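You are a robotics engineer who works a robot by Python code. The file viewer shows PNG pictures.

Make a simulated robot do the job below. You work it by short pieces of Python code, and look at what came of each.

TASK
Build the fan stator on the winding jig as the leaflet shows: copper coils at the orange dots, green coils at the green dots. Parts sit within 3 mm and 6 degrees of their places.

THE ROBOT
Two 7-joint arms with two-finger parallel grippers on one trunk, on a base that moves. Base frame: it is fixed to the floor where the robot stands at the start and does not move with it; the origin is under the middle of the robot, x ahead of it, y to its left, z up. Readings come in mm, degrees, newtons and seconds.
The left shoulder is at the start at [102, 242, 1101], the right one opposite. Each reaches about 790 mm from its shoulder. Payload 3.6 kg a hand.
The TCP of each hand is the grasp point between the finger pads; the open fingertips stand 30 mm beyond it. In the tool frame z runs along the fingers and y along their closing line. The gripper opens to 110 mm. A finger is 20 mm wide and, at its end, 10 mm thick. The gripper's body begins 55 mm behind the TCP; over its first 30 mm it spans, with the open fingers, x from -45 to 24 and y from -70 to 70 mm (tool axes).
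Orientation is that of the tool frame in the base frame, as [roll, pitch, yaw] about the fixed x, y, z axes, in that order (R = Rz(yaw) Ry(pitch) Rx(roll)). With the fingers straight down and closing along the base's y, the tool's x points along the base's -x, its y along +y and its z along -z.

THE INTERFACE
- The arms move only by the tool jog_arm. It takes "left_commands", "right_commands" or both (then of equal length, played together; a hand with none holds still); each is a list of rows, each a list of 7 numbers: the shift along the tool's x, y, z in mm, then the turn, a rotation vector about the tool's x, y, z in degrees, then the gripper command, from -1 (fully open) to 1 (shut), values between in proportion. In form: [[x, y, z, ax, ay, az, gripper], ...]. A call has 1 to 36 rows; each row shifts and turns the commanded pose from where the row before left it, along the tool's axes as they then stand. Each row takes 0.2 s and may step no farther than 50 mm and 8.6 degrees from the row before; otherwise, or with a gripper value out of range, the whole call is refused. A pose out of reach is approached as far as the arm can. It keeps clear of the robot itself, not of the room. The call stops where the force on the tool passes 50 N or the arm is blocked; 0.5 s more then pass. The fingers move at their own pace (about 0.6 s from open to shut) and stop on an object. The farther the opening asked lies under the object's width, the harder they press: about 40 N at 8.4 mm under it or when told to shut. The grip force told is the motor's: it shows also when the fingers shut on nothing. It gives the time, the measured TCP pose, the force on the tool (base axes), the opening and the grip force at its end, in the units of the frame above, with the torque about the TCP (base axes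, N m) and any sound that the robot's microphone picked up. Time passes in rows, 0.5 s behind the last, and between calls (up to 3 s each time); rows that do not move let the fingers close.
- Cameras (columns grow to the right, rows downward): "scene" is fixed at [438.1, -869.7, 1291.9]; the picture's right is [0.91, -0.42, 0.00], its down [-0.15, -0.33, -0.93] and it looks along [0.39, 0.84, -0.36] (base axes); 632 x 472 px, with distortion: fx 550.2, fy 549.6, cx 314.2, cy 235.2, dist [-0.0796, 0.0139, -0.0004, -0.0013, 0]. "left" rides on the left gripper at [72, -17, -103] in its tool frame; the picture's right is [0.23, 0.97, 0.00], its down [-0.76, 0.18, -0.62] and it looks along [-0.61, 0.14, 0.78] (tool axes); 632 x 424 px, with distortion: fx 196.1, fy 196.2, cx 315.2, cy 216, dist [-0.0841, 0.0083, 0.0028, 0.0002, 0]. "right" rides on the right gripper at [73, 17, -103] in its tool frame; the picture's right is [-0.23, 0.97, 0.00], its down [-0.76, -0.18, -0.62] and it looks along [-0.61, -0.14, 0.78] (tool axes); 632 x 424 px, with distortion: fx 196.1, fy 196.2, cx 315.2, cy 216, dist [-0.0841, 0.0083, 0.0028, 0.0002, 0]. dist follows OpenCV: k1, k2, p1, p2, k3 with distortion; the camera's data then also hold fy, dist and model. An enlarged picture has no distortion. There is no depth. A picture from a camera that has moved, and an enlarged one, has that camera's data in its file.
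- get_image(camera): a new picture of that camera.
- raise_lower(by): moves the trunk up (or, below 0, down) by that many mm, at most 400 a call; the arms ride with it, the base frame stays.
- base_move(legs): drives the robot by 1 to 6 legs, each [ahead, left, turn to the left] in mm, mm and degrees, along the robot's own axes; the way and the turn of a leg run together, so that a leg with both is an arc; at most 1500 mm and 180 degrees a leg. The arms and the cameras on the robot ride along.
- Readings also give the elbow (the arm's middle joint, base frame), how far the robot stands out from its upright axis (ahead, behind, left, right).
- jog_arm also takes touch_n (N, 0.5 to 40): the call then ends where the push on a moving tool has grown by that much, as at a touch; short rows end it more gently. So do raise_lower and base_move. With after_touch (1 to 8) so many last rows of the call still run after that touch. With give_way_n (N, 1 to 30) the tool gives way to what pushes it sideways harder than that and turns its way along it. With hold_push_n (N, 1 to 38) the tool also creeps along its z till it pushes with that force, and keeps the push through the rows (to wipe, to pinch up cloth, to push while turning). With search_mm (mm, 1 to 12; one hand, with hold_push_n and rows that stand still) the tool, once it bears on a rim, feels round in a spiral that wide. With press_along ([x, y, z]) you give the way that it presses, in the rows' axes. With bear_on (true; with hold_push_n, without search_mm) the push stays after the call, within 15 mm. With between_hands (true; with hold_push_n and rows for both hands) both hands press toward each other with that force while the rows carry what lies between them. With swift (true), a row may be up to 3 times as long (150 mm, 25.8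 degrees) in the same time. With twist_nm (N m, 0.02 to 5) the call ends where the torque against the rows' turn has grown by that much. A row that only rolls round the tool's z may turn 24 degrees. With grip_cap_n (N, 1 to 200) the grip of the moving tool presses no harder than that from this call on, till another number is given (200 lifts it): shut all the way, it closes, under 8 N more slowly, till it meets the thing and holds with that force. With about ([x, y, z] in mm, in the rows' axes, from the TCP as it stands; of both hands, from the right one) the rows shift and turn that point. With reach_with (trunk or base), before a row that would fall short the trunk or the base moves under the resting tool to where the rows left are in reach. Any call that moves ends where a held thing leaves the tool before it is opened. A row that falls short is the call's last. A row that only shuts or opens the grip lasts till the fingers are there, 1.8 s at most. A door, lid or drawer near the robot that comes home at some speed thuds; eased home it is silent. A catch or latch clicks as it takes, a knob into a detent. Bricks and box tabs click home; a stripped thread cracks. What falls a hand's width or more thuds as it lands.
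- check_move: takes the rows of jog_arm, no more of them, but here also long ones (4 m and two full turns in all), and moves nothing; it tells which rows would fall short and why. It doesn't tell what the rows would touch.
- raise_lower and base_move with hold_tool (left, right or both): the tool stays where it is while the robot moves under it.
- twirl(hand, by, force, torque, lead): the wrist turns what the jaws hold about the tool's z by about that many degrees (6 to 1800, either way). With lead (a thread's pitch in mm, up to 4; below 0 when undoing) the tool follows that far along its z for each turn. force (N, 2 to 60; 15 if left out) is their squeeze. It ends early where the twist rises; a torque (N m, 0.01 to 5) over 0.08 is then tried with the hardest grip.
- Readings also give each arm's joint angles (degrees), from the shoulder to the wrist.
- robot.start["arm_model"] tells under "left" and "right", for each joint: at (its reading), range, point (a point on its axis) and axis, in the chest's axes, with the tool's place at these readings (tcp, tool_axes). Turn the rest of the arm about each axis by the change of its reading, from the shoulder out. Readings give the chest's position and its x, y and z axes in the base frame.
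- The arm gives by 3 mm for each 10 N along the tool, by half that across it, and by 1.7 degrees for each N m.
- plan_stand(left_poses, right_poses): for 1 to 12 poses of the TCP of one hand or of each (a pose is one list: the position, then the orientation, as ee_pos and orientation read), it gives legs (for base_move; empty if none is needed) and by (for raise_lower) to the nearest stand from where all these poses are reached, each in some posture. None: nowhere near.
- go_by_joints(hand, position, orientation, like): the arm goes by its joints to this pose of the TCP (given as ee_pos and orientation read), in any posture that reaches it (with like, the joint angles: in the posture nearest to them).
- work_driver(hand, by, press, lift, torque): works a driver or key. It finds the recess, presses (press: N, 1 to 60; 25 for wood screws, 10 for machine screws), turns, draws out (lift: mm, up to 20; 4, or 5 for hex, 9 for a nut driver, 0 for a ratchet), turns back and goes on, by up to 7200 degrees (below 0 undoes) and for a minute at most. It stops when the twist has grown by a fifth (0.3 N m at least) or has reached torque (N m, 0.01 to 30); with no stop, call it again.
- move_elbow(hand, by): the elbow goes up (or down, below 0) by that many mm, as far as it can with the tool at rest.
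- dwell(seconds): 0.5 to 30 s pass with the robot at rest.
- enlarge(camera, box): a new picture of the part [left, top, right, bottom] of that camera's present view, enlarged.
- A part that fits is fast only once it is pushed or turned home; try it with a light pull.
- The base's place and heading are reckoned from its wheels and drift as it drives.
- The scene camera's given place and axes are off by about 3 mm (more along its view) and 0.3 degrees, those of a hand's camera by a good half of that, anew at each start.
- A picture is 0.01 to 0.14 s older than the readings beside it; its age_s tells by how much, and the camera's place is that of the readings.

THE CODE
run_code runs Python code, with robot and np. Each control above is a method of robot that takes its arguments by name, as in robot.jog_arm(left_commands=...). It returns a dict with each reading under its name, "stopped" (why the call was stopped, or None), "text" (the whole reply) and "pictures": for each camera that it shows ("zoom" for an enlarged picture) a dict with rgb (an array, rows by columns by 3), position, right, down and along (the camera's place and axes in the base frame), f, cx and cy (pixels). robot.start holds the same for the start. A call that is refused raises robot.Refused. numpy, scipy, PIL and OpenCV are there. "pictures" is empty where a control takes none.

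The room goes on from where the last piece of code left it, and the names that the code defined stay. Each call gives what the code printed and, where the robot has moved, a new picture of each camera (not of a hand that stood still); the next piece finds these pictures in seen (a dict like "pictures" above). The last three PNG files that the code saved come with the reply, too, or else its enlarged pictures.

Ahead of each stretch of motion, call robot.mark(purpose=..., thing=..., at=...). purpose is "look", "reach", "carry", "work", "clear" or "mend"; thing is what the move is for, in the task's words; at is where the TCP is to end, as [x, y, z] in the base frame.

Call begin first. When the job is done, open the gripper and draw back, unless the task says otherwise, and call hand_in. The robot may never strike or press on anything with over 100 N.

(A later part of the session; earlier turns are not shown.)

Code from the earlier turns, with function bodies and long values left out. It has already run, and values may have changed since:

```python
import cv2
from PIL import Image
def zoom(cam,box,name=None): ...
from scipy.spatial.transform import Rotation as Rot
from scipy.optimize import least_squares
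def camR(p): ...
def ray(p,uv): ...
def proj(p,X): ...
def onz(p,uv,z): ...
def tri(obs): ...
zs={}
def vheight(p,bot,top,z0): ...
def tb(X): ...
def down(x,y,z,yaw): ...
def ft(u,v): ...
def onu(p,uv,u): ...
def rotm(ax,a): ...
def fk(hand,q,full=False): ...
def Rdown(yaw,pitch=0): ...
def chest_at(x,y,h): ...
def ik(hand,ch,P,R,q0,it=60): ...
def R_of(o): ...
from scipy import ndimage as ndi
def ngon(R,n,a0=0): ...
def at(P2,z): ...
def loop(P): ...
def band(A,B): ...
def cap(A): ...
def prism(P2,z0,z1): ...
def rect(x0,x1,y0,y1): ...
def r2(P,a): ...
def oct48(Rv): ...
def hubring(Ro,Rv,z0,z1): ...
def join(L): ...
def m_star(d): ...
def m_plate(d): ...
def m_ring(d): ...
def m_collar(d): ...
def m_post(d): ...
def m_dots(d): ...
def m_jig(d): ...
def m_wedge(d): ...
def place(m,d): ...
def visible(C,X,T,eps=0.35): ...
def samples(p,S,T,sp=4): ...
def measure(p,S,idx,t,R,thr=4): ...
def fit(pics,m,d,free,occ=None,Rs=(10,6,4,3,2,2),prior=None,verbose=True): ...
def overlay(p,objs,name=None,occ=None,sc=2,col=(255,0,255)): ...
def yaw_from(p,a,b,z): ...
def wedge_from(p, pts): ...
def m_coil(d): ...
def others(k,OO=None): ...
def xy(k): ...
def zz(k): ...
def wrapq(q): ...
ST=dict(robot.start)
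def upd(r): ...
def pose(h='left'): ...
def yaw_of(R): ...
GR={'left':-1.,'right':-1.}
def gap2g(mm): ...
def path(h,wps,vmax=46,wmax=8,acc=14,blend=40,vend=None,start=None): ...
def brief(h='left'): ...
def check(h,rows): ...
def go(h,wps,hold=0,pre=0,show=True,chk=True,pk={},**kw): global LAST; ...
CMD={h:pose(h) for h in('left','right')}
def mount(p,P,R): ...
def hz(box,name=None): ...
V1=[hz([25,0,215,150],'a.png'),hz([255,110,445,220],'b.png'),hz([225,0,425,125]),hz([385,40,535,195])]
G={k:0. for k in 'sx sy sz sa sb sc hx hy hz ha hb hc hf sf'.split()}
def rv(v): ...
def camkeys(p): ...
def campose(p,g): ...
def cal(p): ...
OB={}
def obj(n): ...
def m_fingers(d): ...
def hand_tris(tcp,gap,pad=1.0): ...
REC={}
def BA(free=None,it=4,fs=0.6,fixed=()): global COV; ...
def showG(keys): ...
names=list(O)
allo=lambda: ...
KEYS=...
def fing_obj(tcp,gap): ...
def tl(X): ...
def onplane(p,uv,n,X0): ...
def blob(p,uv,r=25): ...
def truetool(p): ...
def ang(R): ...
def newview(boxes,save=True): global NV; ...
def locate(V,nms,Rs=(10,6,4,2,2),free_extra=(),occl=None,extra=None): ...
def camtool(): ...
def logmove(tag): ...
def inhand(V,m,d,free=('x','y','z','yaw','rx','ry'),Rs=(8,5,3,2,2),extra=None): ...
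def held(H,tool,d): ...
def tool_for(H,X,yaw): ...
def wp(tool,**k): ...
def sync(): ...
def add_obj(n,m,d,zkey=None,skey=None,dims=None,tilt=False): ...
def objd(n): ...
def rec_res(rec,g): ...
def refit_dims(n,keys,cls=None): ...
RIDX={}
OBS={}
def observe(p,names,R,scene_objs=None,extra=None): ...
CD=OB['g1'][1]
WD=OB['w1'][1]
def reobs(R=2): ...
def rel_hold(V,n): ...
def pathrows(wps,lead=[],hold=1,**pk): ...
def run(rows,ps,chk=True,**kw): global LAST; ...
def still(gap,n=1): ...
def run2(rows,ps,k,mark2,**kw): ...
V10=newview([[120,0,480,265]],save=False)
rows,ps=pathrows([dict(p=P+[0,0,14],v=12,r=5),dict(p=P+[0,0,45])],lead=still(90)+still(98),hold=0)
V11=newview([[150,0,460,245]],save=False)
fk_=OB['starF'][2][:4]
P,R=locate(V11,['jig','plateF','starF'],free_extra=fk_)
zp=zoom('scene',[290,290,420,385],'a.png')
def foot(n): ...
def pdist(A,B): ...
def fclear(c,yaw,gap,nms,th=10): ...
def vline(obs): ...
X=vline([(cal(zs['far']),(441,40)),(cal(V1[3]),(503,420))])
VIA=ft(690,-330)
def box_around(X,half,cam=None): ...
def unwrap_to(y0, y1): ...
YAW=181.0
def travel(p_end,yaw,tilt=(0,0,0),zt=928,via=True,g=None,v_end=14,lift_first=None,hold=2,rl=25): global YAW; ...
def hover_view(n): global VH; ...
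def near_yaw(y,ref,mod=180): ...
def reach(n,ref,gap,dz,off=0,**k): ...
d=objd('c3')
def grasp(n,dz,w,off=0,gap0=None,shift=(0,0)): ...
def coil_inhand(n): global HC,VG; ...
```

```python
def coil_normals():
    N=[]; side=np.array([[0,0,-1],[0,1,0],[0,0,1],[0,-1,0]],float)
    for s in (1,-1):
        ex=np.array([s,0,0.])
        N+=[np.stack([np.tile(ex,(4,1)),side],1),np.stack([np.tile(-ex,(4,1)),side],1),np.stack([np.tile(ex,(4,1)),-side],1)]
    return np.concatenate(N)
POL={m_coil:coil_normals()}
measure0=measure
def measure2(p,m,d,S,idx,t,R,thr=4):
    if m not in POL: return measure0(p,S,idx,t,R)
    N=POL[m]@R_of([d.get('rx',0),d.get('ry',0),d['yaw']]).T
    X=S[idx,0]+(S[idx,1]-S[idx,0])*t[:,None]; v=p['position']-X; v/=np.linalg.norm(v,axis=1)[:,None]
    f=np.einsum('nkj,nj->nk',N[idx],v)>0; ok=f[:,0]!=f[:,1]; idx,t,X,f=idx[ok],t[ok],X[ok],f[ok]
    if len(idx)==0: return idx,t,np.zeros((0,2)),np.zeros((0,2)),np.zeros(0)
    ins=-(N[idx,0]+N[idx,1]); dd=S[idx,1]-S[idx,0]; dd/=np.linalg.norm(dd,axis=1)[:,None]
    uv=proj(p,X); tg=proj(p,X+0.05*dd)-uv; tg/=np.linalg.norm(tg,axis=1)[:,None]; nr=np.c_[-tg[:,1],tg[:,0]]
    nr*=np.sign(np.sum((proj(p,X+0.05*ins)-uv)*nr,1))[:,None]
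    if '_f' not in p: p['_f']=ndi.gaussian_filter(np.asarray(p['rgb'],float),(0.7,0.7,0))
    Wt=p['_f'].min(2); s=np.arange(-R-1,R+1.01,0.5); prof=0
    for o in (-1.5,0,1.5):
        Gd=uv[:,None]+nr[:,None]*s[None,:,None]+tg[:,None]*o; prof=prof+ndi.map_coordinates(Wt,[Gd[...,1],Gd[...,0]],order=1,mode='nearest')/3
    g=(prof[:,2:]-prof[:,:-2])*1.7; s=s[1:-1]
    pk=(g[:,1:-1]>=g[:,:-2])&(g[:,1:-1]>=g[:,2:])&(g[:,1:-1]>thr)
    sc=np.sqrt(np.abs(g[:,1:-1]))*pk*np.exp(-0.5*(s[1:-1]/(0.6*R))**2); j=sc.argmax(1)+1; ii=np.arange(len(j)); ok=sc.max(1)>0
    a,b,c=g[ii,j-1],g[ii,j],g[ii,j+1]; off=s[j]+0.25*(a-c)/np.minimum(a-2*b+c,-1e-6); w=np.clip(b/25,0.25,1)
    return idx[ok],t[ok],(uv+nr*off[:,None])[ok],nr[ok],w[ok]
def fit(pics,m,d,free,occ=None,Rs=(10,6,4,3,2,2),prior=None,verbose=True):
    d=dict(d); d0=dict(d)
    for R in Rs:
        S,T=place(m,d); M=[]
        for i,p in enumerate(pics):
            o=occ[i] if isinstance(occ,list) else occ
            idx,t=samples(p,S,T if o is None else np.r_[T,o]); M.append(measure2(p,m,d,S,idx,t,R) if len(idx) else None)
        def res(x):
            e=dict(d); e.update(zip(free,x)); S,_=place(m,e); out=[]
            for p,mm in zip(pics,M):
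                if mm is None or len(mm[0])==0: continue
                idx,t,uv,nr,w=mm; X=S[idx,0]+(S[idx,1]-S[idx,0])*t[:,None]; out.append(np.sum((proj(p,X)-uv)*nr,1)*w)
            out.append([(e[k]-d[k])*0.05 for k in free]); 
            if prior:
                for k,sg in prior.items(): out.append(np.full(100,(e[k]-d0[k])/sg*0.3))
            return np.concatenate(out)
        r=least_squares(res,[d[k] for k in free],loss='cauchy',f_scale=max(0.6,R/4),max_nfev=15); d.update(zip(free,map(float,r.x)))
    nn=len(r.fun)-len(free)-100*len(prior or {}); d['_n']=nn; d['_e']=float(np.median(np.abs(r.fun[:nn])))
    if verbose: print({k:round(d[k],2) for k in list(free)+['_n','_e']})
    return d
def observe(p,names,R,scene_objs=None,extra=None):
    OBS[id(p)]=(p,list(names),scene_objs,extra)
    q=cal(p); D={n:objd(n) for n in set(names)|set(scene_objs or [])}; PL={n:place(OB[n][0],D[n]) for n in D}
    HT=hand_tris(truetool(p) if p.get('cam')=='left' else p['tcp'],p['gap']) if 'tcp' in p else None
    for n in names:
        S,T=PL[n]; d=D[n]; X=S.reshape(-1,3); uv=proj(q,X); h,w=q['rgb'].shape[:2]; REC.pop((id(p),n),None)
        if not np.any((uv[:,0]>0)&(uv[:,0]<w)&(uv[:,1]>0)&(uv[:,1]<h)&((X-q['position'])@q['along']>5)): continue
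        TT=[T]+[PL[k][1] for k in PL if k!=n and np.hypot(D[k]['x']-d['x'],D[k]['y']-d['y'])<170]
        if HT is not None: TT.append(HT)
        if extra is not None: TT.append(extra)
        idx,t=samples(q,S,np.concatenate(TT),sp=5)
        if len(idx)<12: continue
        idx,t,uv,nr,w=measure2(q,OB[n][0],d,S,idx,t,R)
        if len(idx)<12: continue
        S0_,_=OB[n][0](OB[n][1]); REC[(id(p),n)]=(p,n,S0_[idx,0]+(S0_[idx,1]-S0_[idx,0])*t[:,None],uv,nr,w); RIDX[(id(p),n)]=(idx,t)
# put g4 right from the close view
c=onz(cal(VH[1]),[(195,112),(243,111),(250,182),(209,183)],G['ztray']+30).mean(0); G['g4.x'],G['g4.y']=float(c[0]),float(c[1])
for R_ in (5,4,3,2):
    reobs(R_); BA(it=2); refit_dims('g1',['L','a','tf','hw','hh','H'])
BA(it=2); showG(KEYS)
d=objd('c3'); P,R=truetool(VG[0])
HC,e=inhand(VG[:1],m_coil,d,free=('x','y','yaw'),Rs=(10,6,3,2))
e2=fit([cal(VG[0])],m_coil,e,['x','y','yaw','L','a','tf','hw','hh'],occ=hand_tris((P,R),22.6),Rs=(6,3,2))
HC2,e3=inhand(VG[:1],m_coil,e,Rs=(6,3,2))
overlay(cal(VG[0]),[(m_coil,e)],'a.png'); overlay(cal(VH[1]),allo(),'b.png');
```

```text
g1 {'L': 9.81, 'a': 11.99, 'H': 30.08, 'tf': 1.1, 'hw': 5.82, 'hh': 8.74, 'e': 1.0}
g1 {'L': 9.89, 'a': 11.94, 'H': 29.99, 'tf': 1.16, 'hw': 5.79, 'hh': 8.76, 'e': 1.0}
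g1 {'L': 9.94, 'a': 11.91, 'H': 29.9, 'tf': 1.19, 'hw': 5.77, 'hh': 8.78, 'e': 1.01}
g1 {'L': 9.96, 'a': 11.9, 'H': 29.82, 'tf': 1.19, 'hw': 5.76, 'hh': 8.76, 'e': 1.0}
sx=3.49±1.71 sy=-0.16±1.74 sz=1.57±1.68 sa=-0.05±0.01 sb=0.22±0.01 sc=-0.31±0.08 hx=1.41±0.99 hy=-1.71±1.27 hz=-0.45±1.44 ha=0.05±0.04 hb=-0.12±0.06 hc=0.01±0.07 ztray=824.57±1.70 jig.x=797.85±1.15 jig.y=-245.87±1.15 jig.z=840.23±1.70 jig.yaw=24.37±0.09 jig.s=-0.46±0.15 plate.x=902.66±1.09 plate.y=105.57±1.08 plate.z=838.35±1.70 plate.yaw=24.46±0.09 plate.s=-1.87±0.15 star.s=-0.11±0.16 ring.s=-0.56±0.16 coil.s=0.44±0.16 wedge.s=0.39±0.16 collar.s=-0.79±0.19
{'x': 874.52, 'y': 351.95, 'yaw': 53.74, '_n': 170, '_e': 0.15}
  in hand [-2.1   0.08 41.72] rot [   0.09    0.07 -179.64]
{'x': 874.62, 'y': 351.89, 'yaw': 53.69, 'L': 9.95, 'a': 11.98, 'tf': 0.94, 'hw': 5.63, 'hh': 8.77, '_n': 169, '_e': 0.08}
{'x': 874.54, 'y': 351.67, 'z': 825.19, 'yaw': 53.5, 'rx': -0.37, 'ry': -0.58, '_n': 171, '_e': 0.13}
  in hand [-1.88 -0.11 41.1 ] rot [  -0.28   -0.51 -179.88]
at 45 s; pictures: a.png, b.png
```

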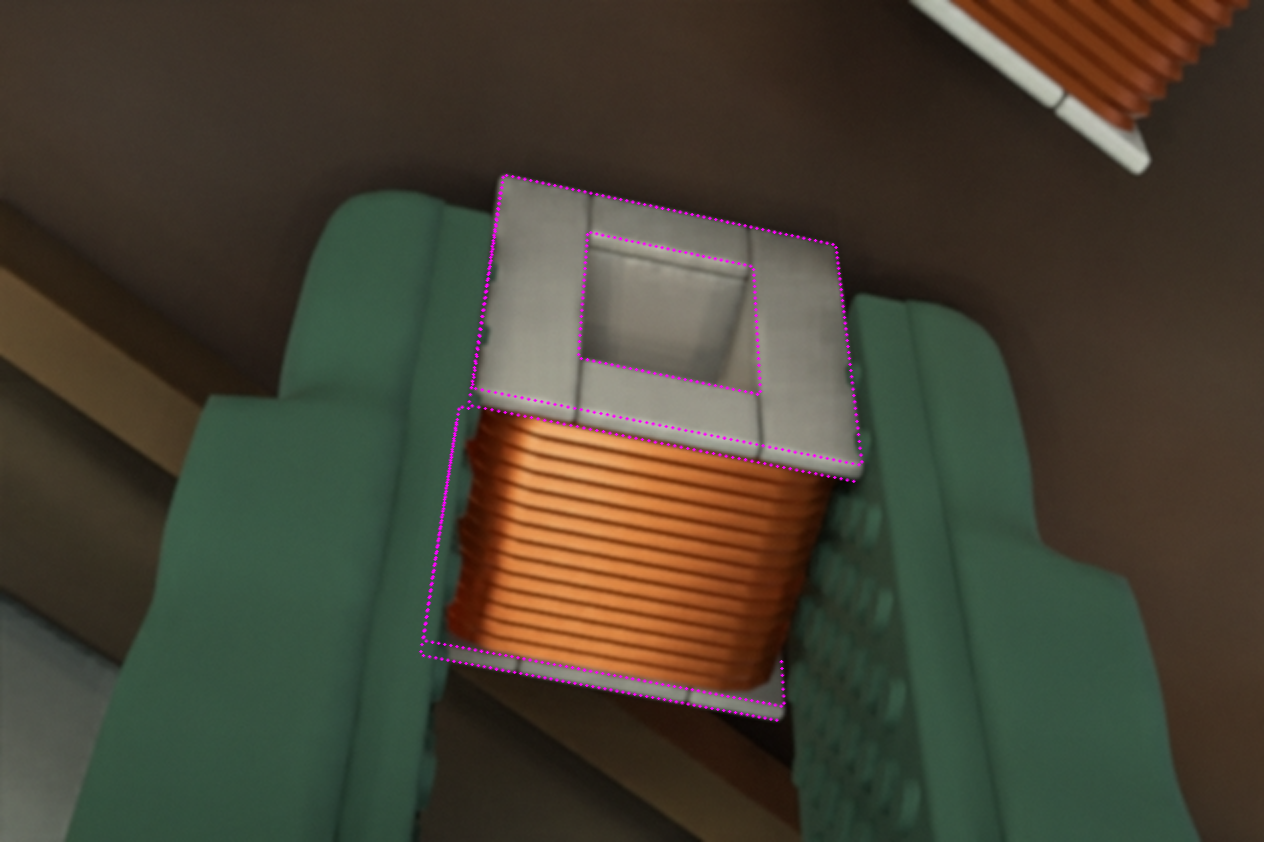

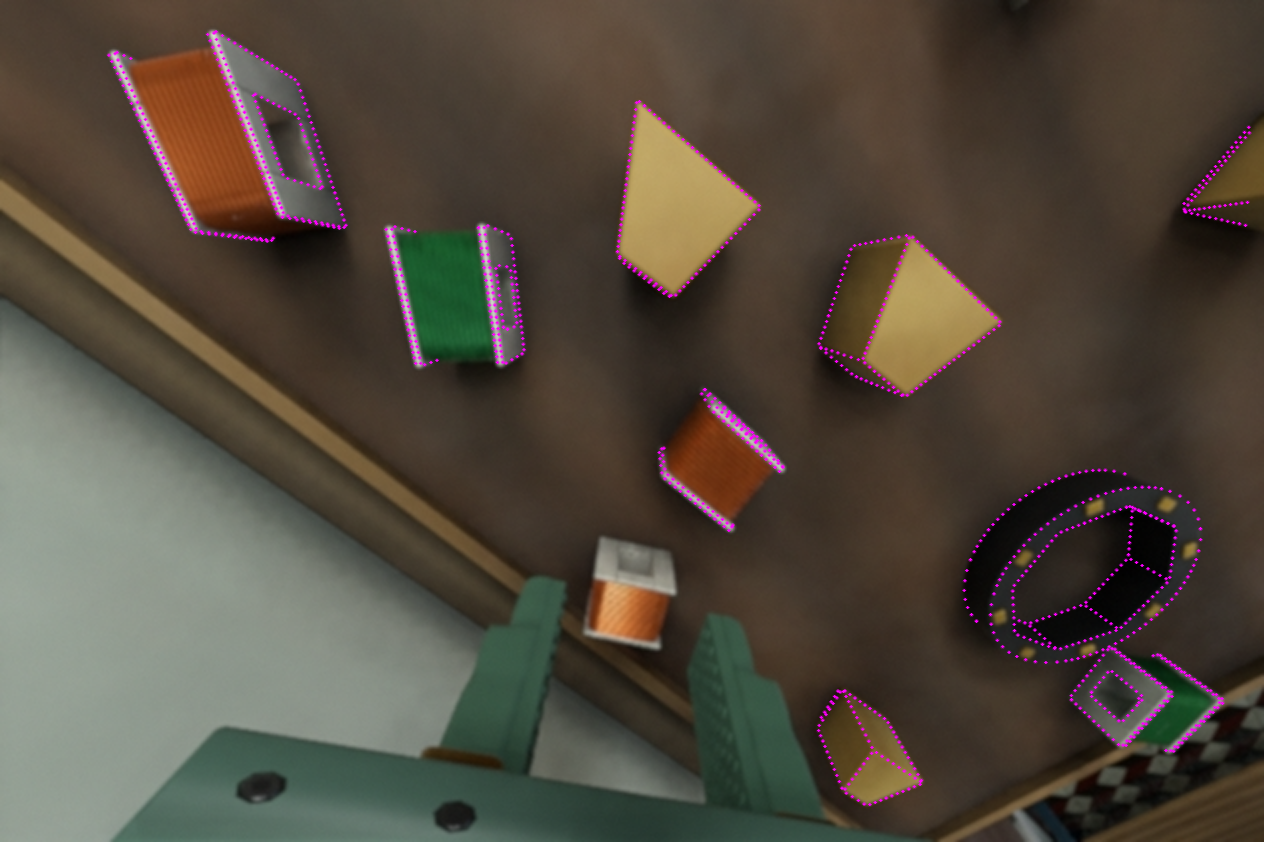

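```python
JS=['jig','plateF','starF']
def slot(a):
    s=objd(JS[2]); an=near_yaw(s['yaw'],a,45); er=np.array([np.cos(np.radians(an)),np.sin(np.radians(an)),0]); et=np.array([-er[1],er[0],0])
    return np.array([s['x'],s['y'],G['jig.z']+objd('plateF')['t']]),an,er,et
def hyaw(H,toolyaw): return toolyaw+yaw_of(Rdown(0)@H[1])
def coil_pose(H,a,r,dz,toolyaw,t=0):
    C,an,er,et=slot(a); return tool_for(H,C+er*r+et*t+[0,0,dz],near_yaw(an,hyaw(H,toolyaw)))
def carry_coil(a,ty,**k):
    T=coil_pose(HC,a,85,7,ty); A=ang(T[1])
    robot.mark(purpose='carry',thing=k.pop('thing'),at=list(coil_pose(HC,a,54.5,0,ty)[0]))
    travel(T[0],near_yaw(A[2],ty,360),tilt=(A[0],A[1],0),**k)
NS=0
def jig_view(H,m,d,a,rad=75,dz=18,scene=True,newstar=True,name='a.png'):
    """locate the hand against the jig; the star may have shifted, so it gets a new instance"""
    global VJ,NS,ZP
    C,an,er,et=slot(a); VJ=newview([box_around(C+er*rad+[0,0,dz],(52,42)),[130,0,510,255]],save=False)
    T=truetool(VJ[0]); ex=place(m,held(H,T,d))[1] if H is not None else None
    if PLACED: ex=np.concatenate(([ex] if ex is not None else [])+[place(*obj(k))[1] for k in PLACED])
    if newstar:
        NS+=1; n='star%d'%NS; add_obj(n,m_star,objd(JS[2]),skey='star.s',dims=OB['star'][1],zkey='starF.z'); JS[2]=n
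    fk=[JS[2]+s for s in('.x','.y','.yaw')]; vk=[VJ[0]['view']+'.'+k for k in 'xyzabc']
    for k in vk: G[k]=0.
    for R_ in (10,6):
        observe(VJ[1],JS,R_,extra=ex); BA(free=set(vk),fs=R_/4,it=2)
    T=truetool(VJ[0]); ex=place(m,held(H,T,d))[1] if H is not None else None
    if PLACED: ex=np.concatenate(([ex] if ex is not None else [])+[place(*obj(k))[1] for k in PLACED])
    pics=list(VJ)
    if scene: ZP=zoom('scene',[290,288,420,385]); ZP['tcp']=T; ZP['gap']=ST['left_finger_gap']; pics.append(ZP)
    for R_ in (6,4,2,2):
        for p in pics: observe(p,JS,R_,extra=ex)
        BA(free=set(vk+fk),fs=max(.6,R_/4),it=2)
    P,R=truetool(VJ[0]); s=objd(JS[2]); j=objd('jig')
    print('  tool',P,ang(R),'vs cmd',P-CMD['left'][0],np.degrees(Rot.from_matrix(R@CMD['left'][1].T).as_rotvec()),'star-jig',np.round([s['x']-j['x'],s['y']-j['y'],near_yaw(s['yaw']-j['yaw'],0,45)],2),
          'res',[round(float(np.median(np.abs(rec_res(r,G)))),2) for r in REC.values() if any(r[0] is p for p in pics)])
    CMD['left']=(P,R); return P,R
PLACED=[]
def report(e,a):
    C,an,er,et=slot(a); X=np.array([e['x'],e['y'],e['z']])-C; tilt=np.array([e.get('rx',0),e.get('ry',0)])
    print('  part: r=%.2f t=%.2f z=%.2f dyaw=%.2f'%(X@er,X@et,X[2],near_yaw(e['yaw']-an,0,180)),'tilt',tilt); return X@er,X@et,X[2]
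def coil_check(a,rad=75):
    global HC
    d=objd('c3'); P,R=jig_view(HC,m_coil,d,a,rad=rad); e=held(HC,(P,R),d); report(e,a)
    e2=fit([cal(VJ[0])],m_coil,e,['x','y','yaw'],occ=np.r_[hand_tris((P,R),VJ[0]['gap']),place(*obj(JS[2]))[1]],Rs=(5,3,2),verbose=False); print('  refit',end=''); report(e2,a)
    objs=[obj(k) for k in JS+PLACED]+[(m_coil,e)]; occ=hand_tris((P,R),VJ[0]['gap'],0)
    A=overlay(cal(VJ[0]),objs,occ=occ,sc=1); B=overlay(cal(ZP),objs,occ=occ,sc=1); Image.fromarray(np.hstack([np.pad(A,((0,B.shape[0]-A.shape[0]),(0,0),(0,0))),B])).save('a.png'); return e2
CMD['left']=truetool(VG[0])
carry_coil(24.4,204.4,thing='copper coil'); e=coil_check(24.4)
```

```text
t=49.2 pos=[ 872.3 -211.5  897.9] ori=[-179.8, 0.0, -156.4] err=[-1.37  0.83  6.23] eang=[-0.13  0.02 -0.24] F=[0.0, -0.2, -0.1] T=[-0.04, 0.01, -0.01] gap=22.6 gf=39.2 q=[105.8, 4.3, -96.8, 71.2, 126.1, -101.6, 121.4] stop=None
  tool [ 870.46 -212.77  894.66] [   0.13   -0.01 -156.34] vs cmd [-3.2  -0.43  2.98] [ 0.18  0.09 -0.19] star-jig [ 0.26 -0.44 -0.23] res [0.3, 0.26, 0.43, 0.2, 0.52, 0.55, 0.12, 0.33]
  part: r=81.89 t=1.16 z=9.98 dyaw=-0.13 tilt [0.2  0.01]
  refit  part: r=81.90 t=1.13 z=9.98 dyaw=-0.61 tilt [0.2  0.01]
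at 49 s; pictures: scene, left, a.png
```

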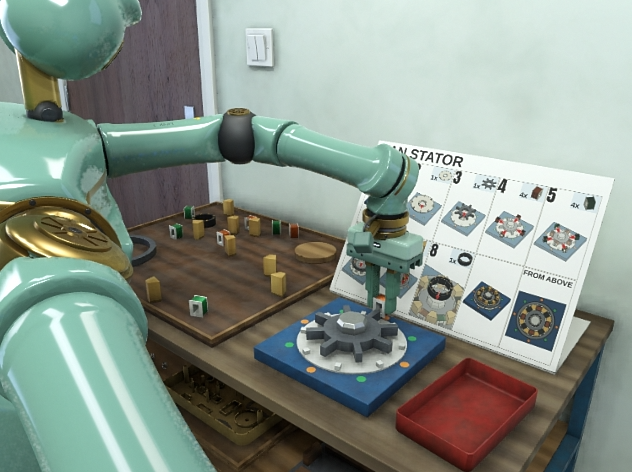

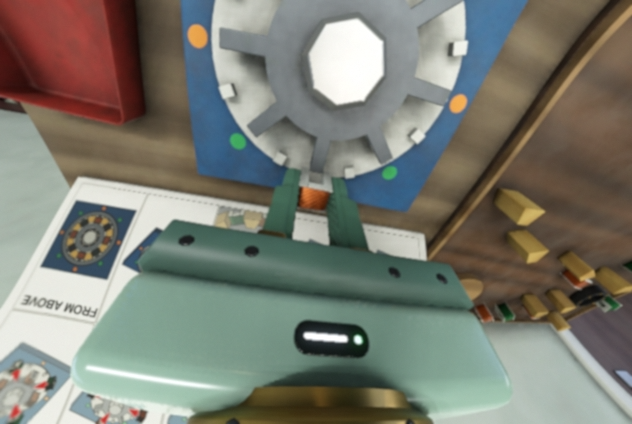

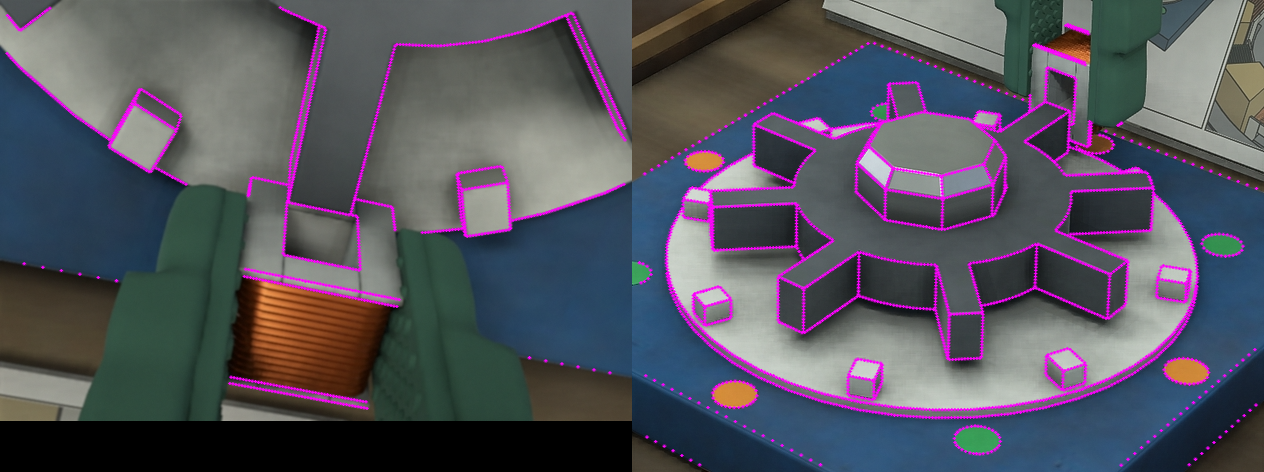

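```python
def coil_down(a,ty,r=80.8):
    T1=coil_pose(HC,a,r,2.0,ty); T2=coil_pose(HC,a,r,-2.2,ty)
    rows,ps=pathrows([wp(T1,v=4,r=1),wp(T2,v=1.3)],hold=0); run(rows,ps,touch_n=3)
coil_down(24.4,204.4); e=coil_check(24.4)
```

```text
t=51.2 pos=[ 872.2 -210.9  888.5] ori=[-179.5, 0.2, -156.4] err=[2.32 3.24 6.03] eang=[-0.32 -0.28 -0.18] F=[0.0, 1.8, 0.0] T=[-0.03, -0.01, 0.01] gap=22.6 gf=39.6 q=[104.7, 4.5, -97.1, 71.8, 124.2, -100.2, 121.2] stop=stopped in row 6 (left hand): the force on the tool changed by as much as was asked; the commanded pose now lies on the row's line, as far along as the tool got
["left joints allow a turn about the tool's z of: [320.0, -80.0]", "stopped in row 6 (left hand): the force on the tool changed by as much as was asked; the commanded pose now lies on the row's line, as far along as the tool got"]
  tool [ 870.05 -212.41  884.78] [  -0.09   -0.4  -156.31] vs cmd [0.17 1.73 2.31] [-0.04 -0.3  -0.1 ] star-jig [ 0.3  -0.39 -0.24] res [0.32, 0.3, 0.47, 0.18, 0.52, 0.55, 0.12, 0.34]
  part: r=81.80 t=1.37 z=0.12 dyaw=-0.09 tilt [-0.16 -0.26]
  refit  part: r=81.70 t=1.39 z=0.12 dyaw=-0.38 tilt [-0.16 -0.26]
at 51 s; pictures: scene, left, a.png
```

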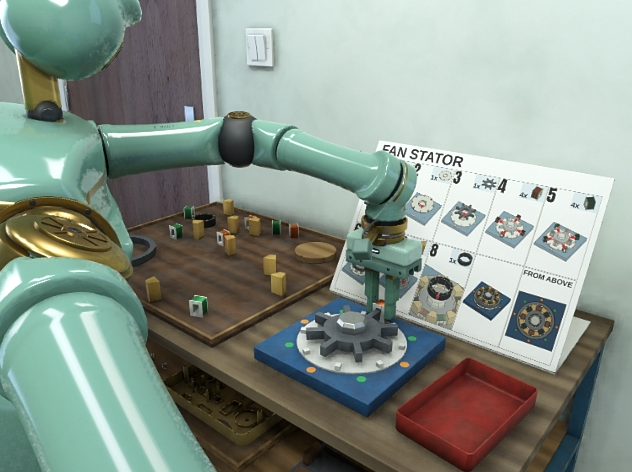

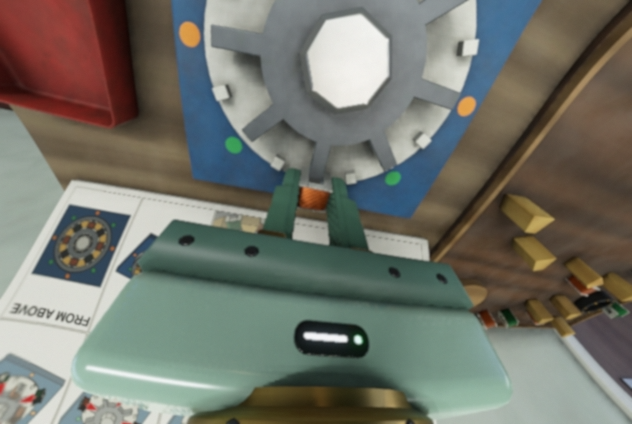

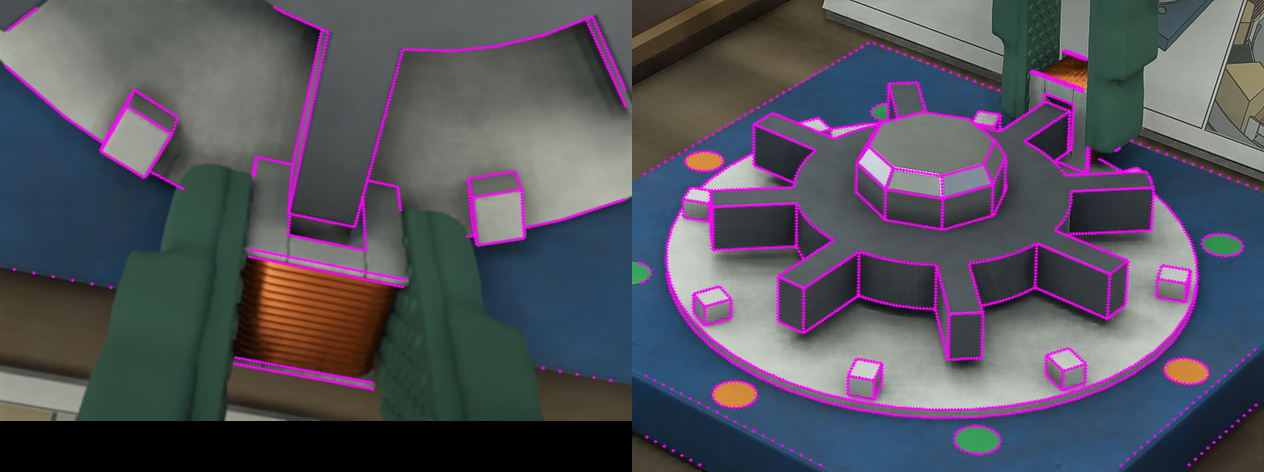

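```python
ML=[]
def nudge(a,ty,r,t=0,dz=0,v=1.0,hold=2,**kw):
    S=CMD['left']; q0=list(ST['left_joint angles']); T1=coil_pose(HC,a,r,dz,ty,t)
    rows,ps=pathrows([wp(T1,v=v)],hold=hold); run(rows,ps,**kw); return S,T1,q0
nudge(24.4,204.4,80.6,dz=0.1); e=coil_check(24.4)
```

```text
t=52.0 pos=[ 872.6 -214.5  887.3] ori=[-179.5, 0.2, -156.4] err=[ 2.86 -0.31  2.53] eang=[-0.32 -0.28 -0.18] F=[0.0, 0.4, -0.2] T=[0.02, 0.02, 0.02] gap=22.6 gf=39.2 q=[104.7, 4.1, -97.1, 71.4, 124.3, -100.2, 121.3] stop=None
  tool [ 869.96 -214.86  884.83] [  -0.07   -0.41 -156.27] vs cmd [ 0.23 -0.67  0.05] [-0.02 -0.31 -0.05] star-jig [ 0.29 -0.41 -0.24] res [0.3, 0.25, 0.46, 0.16, 0.45, 0.55, 0.12, 0.35]
  part: r=80.74 t=-0.79 z=0.16 dyaw=-0.04 tilt [-0.14 -0.27]
  refit  part: r=80.69 t=-0.90 z=0.16 dyaw=-0.49 tilt [-0.14 -0.27]
at 52 s; pictures: scene, a.png
```

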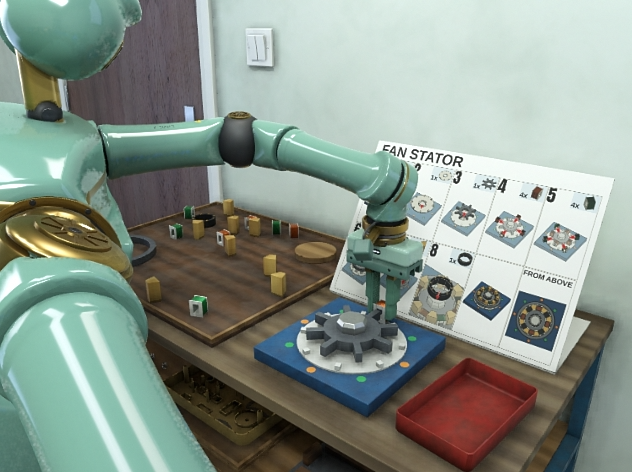

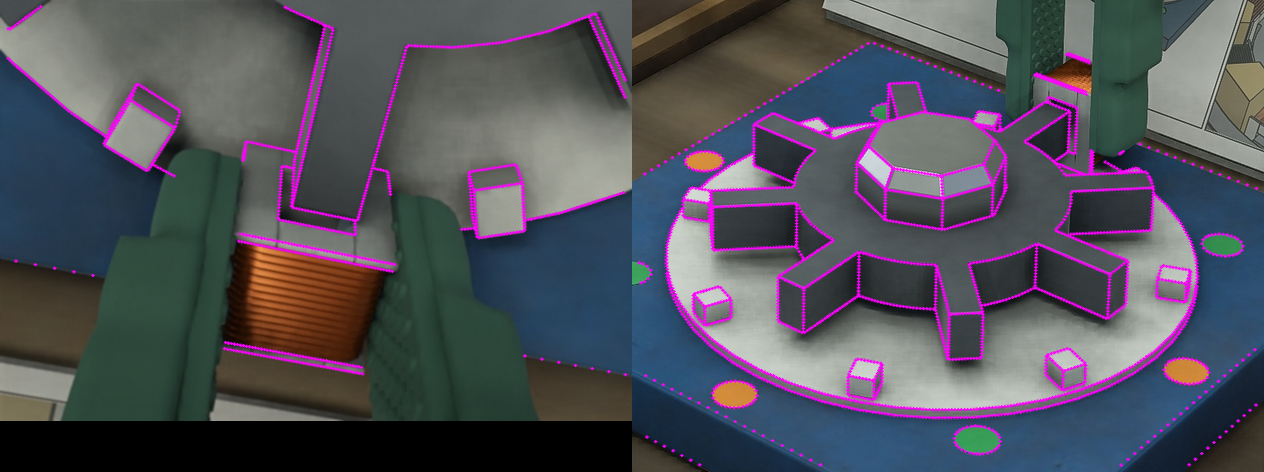

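```python
def shift_rows(dv,n=1,hold=0):
    R=CMD['left'][1]; d=R.T@np.array(dv,float)/n
    return [[*d,0,0,0,GR['left']]]*n+[[0,0,0,0,0,0,GR['left']]]*hold
def shift(dv,n=1,hold=0,**kw):
    P,R=CMD['left']; return run(shift_rows(dv,n,hold),[(P+np.array(dv,float),R)],chk=False,**kw)
C,an,er,et=slot(24.4)
shift(-1.2*er+0.7*et+[0,0,-0.2],n=2); e=coil_check(24.4)
```

```text
t=52.7 pos=[ 872.4 -214.4  886.9] ori=[-179.8, -0.1, -156.4] err=[3.82 0.31 2.27] eang=[-0.15  0.42 -0.13] F=[-0.2, 0.1, -0.5] T=[0.01, 0.02, -0.02] gap=22.6 gf=39.6 q=[104.6, 3.8, -97.2, 70.8, 124.9, -100.7, 121.1] stop=None
  tool [ 869.83 -214.74  884.39] [   0.16    0.08 -156.28] vs cmd [ 1.24 -0.03 -0.23] [ 0.23  0.49 -0.01] star-jig [ 0.29 -0.44 -0.25] res [0.34, 0.23, 0.47, 0.16, 0.46, 0.55, 0.12, 0.36]
  part: r=80.42 t=-0.30 z=-0.28 dyaw=-0.05 tilt [0.26 0.08]
  refit  part: r=80.43 t=-0.39 z=-0.28 dyaw=-0.54 tilt [0.26 0.08]
at 53 s; pictures: scene, a.png
```

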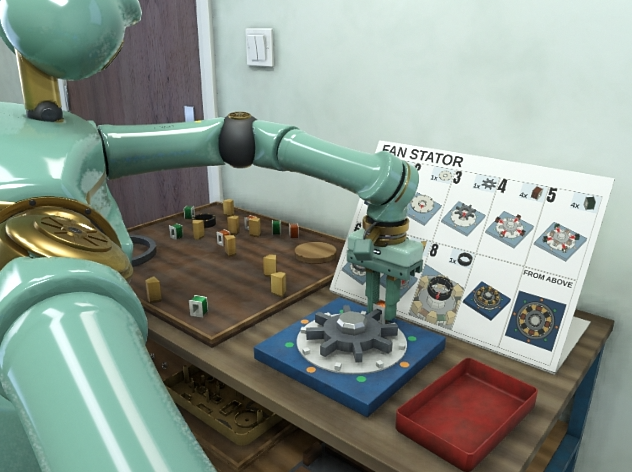

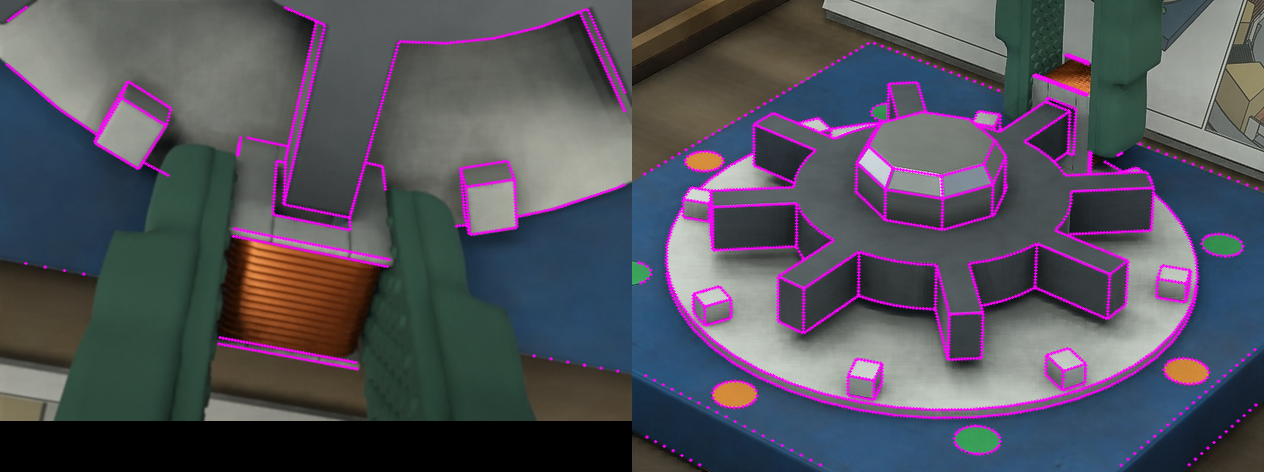

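```python
def slide(a,e,rend=54.3,dz=-0.4,tn=7):
    C,an,er,et=slot(a); X=np.array([e['x'],e['y'],e['z']])-C; r,t=X@er,X@et
    D=r-rend; steps=[0.8,0.9,1.0,1.6,2.8]; tail=[3.0,1.8,0.8]; mid=D-sum(steps)-sum(tail); n=int(np.ceil(mid/4.5)); steps=steps+[mid/n]*n+tail
    rows=[]
    for i,s in enumerate(steps): rows+=shift_rows(-s*er+((-t*et+[0,0,dz])*[0.7,0.3][i] if i<2 else 0))
    P,R=CMD['left']; run(rows,[(P-D*er-t*et+[0,0,dz],R)],touch_n=tn)
robot.mark(purpose='work',thing='copper coil onto its tooth',at=list(coil_pose(HC,24.4,54.5,0,204.4)[0]))
slide(24.4,e); e=coil_check(24.4,rad=58)
```

```text
t=55.2 pos=[ 847.1 -223.2  886.6] ori=[-179.9, -0.1, -156.4] err=[1.28 1.87 2.61] eang=[-0.29 -0.02 -0.12] F=[0.4, 0.5, 2.5] T=[0.04, -0.01, -0.01] gap=22.6 gf=39.5 q=[105.5, 4.0, -98.0, 76.5, 124.7, -99.5, 125.9] stop=None
  tool [ 845.53 -225.19  884.38] [   0.11    0.02 -156.33] vs cmd [-0.28 -0.12  0.39] [-0.05 -0.05 -0.05] star-jig [ 0.23 -0.3  -0.22] res [0.33, 0.13, 0.49, 0.43, 0.25, 0.5, 0.55, 0.12, 0.35]
  part: r=54.00 t=-0.13 z=-0.29 dyaw=-0.13 tilt [0.2  0.05]
  refit  part: r=53.99 t=-0.10 z=-0.29 dyaw=-0.43 tilt [0.2  0.05]
at 55 s; pictures: scene, left, a.png
```

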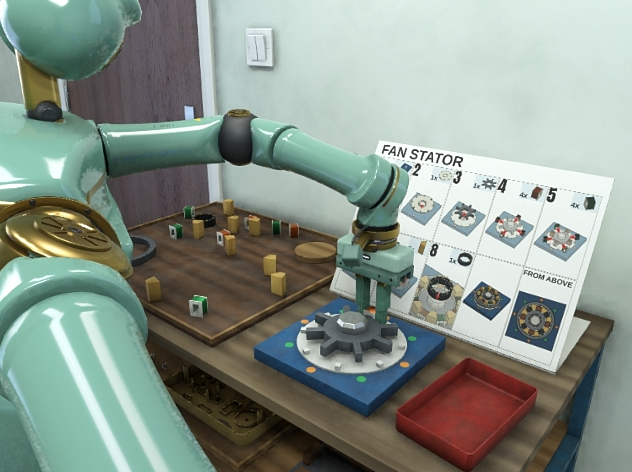

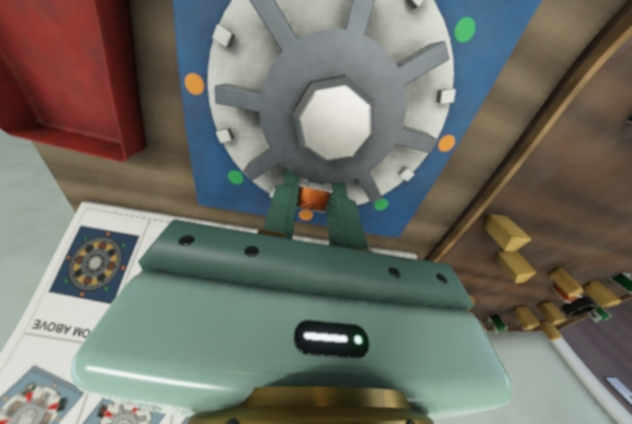

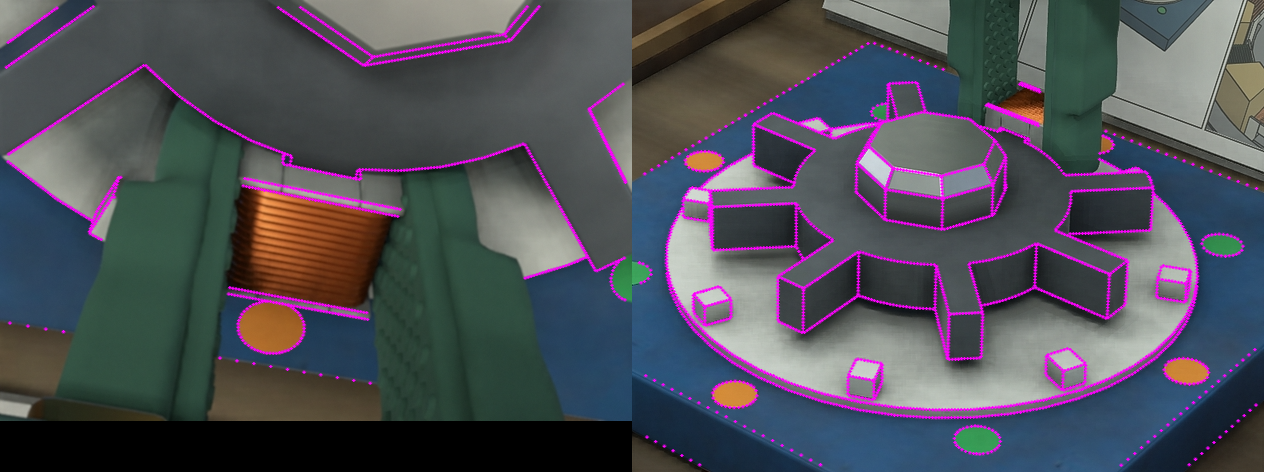

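```python
def release(thing,gap,up=42,lead=None):
    P,R=CMD['left']; robot.mark(purpose='clear',thing=thing,at=list(P+[0,0,up]))
    g=gap2g(gap); GR['left']=g
    rows=still(gap,2)
    for s in [3,7,12,12,8] if up==42 else np.array([3,7,12,12,8])*up/42: rows+=shift_rows([0,0,s])
    run(rows,[(P+[0,0,up],R)],chk=False)
def placed(n,m,e,a):
    add_obj(n,m,dict(e,z=G['jig.z']+objd('plateF')['t']),skey='coil.s' if m is m_coil else 'wedge.s',dims=CD if m is m_coil else WD); PLACED.append(n)
def after_release(n,a):
    global VJ
    VJ=newview([[130,0,510,255]],save=False); vk=[VJ[0]['view']+'.'+k for k in 'xyzabc']
    for k in vk: G[k]=0.
    ex=np.concatenate([place(*obj(k))[1] for k in PLACED])
    for R_ in (10,6,3,2): observe(VJ[0],JS,R_,extra=ex); BA(free=set(vk),fs=max(.6,R_/4),it=2)
    CMD['left']=truetool(VJ[0]); m,d=obj(n); oc=np.concatenate([hand_tris(CMD['left'],VJ[0]['gap'])]+[place(*obj(k))[1] for k in JS+PLACED if k!=n])
    C,an,er,et=slot(a); z=hz(box_around([d['x'],d['y'],d['z']+25],(45,36))); z['view']=VJ[0]['view']
    e=fit([cal(z)],m,d,['x','y','yaw'],occ=oc,Rs=(7,4,2,2),verbose=False); print('  left at:',end=''); report(e,a)
    for k in('x','y','yaw'): G[n+'.'+k]=e[k]
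    overlay(cal(z),[obj(k) for k in JS+PLACED],'b.png',sc=1,occ=hand_tris(CMD['left'],VJ[0]['gap'],0))
placed('k24',m_coil,e,24.4); release('copper coil',32); after_release('k24',24.4)
d=objd('c4'); robot.mark(purpose='reach',thing='copper coil',at=[d['x'],d['y'],d['z']+42])
reach('c4',166,38,73)
```

```text
t=57.3 pos=[ 847.3 -224.7  929.8] ori=[-179.5, -0.5, -156.4] err=[1.77 0.49 3.42] eang=[-0.77  0.24 -0.07] F=[-1.0, -0.3, 0.6] T=[0.02, 0.0, 0.02] gap=31.8 gf=0.0 q=[110.0, 4.5, -96.6, 76.8, 130.5, -102.8, 127.0] stop=None
  left at:  part: r=53.89 t=-0.30 z=0.00 dyaw=-0.34 tilt [0 0]
t=60.8 pos=[909.3 228.7 899.3] ori=[-179.7, 0.5, 163.6] err=[1.72 0.04 1.73] eang=[-0.43 -0.39  0.13] F=[-0.2, -0.3, 0.0] T=[0.03, 0.0, -0.02] gap=37.8 gf=0.0 q=[97.7, 54.1, -82.7, 70.6, 122.2, -110.9, 35.5] stop=None
v20 corr [ 0.66 -0.01  0.52 -0.08 -0.03 -0.02] sd [0.16 0.16 0.08 0.06 0.06 0.02] res {'g4': 0.27, 'c4': 0.26, 'w6': 0.14, 'w7': 0.25, 'c2': 0.31}
  tool [907.22 227.78 897.39] [ -0.29  -0.61 163.73] | vs cmd [-0.36 -0.88 -0.18] [-0.29 -0.61  0.27] | reading-true [2.08 0.92 1.91] [-0.14  0.21 -0.13]
  tool [907.1  227.74 897.51] [ -0.25  -0.67 163.69] c4 [907.55 228.63 824.57 -16.58] rel [ 0.73  1.06 72.93]
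at 61 s; pictures: scene, left, b.png, a.png
```

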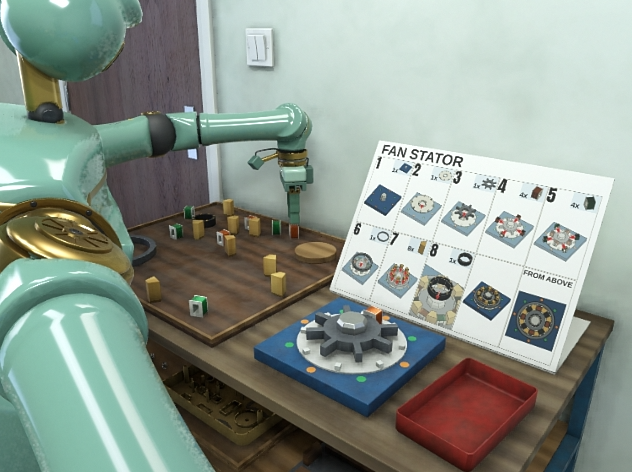

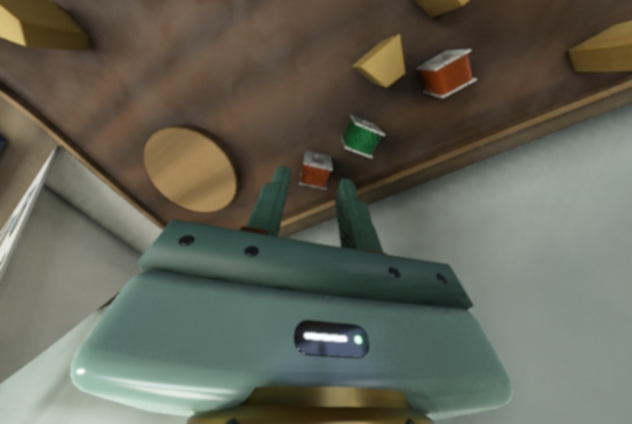

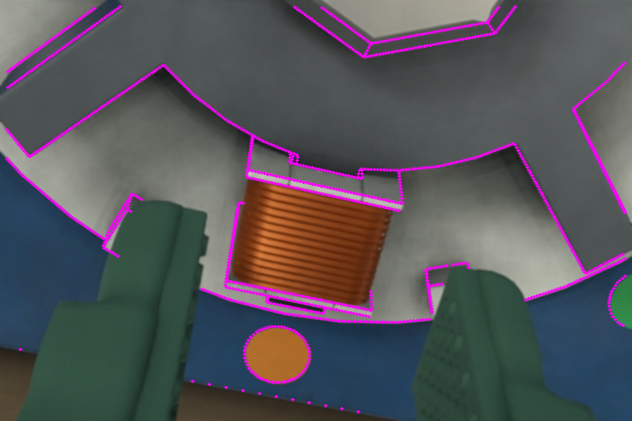

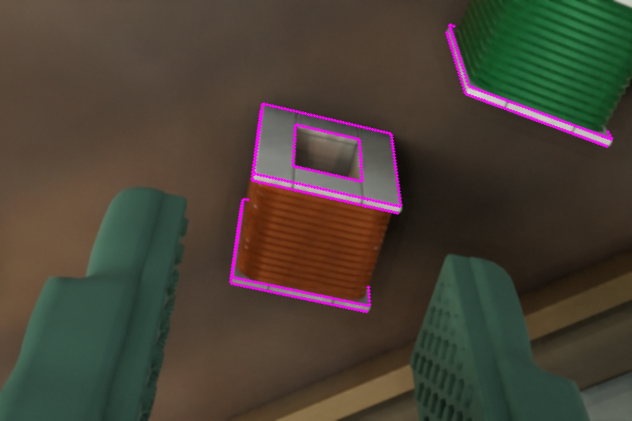

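```python
def coil_inhand(n):
    global HC,VG
    d=objd(n); VG=newview([box_around([d['x'],d['y'],d['z']+20],(45,36)),[110,0,520,255]],save=False)
    near=[k for k in names if np.hypot(objd(k)['x']-d['x'],objd(k)['y']-d['y'])<250]
    ex=place(OB[n][0],d)[1]; P,R=locate(VG,near,extra=ex); CMD['left']=(P,R)
    # start from the part centred between the pads
    X=np.array([d['x'],d['y'],d['z']]); l=R.T@(X-P); X=X-R[:,1]*l[1]; d=dict(d,x=X[0],y=X[1],yaw=near_yaw(yaw_of(R)+0.2,d['yaw'],90))
    HC,e=inhand(VG[:1],OB[n][0],d,free=('x','y','yaw'),Rs=(9,5,3,2)); overlay(cal(VG[0]),[(OB[n][0],e)],'b.png',sc=1); return e
def grasp_coil(n):
    x=CMD['left'][1][:2,0]; grasp(n,42,24,shift=-0.8*x); return coil_inhand(n)
def carry_coil(a,ty,thing,r=87,z=5,**k):
    T=coil_pose(HC,a,r,z,ty); A=ang(T[1])
    robot.mark(purpose='carry',thing=thing,at=list(coil_pose(HC,a,54.5,0,ty)[0]))
    travel(T[0],near_yaw(A[2],ty,360),tilt=(A[0],A[1],0),**k)
e=grasp_coil('c4')
assert 21<ST['left_finger_gap']<24 and e['_e']<0.5
carry_coil(294.4,114.4,'copper coil'); e=coil_check(294.4)
```

```text
t=63.5 pos=[910.8 230.8 867.9] ori=[-179.8, -0.3, 163.2] err=[2.48 2.39 1.33] eang=[-0.11  0.34 -0.22] F=[-0.1, -0.1, -1.0] T=[0.03, -0.01, -0.03] gap=22.8 gf=39.5 q=[94.0, 52.9, -82.4, 68.5, 119.1, -107.2, 32.2] stop=None
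v21 corr [ 0.34 -0.54 -0.56 -0.03 -0.02 -0.09] sd [0.18 0.16 0.09 0.07 0.07 0.03] res {'g4': 0.22, 'w6': 0.36, 'w7': 0.2, 'c2': 0.17}
  tool [908.59 228.67 865.35] [  0.16   0.18 163.1 ] | vs cmd [ 0.27  0.26 -1.23] [ 0.16  0.18 -0.32] | reading-true [2.21 2.13 2.55] [-0.26  0.17  0.1 ]
{'x': 908.4, 'y': 228.83, 'yaw': -17.5, '_n': 178, '_e': 0.21}
  in hand [ 0.08  0.03 40.78] rot [ -0.1   -0.22 179.39]
t=67.8 pos=[ 838.  -323.   892.9] ori=[-180.0, -0.3, 115.0] err=[4.31 2.81 4.17] eang=[0.04 0.13 0.24] F=[0.2, 0.0, 0.1] T=[0.02, 0.0, 0.0] gap=22.8 gf=39.4 q=[98.1, -15.3, -85.8, 54.7, 119.5, -112.3, 41.2] stop=None
  tool [ 835.41 -324.93  890.05] [  0.22  -0.16 115.16] vs cmd [1.72 0.87 1.32] [-0.01 -0.17  0.4 ] star-jig [ 0.22 -0.46 -0.25] res [0.28, 0.2, 0.26, 0.16, 0.53, 0.58, 0.13, 0.37]
  part: r=86.82 t=2.15 z=6.32 dyaw=0.43 tilt [ 0.15 -0.08]
  refit  part: r=86.90 t=2.16 z=6.32 dyaw=0.61 tilt [ 0.15 -0.08]
at 68 s; pictures: scene, left, b.png, a.png
```

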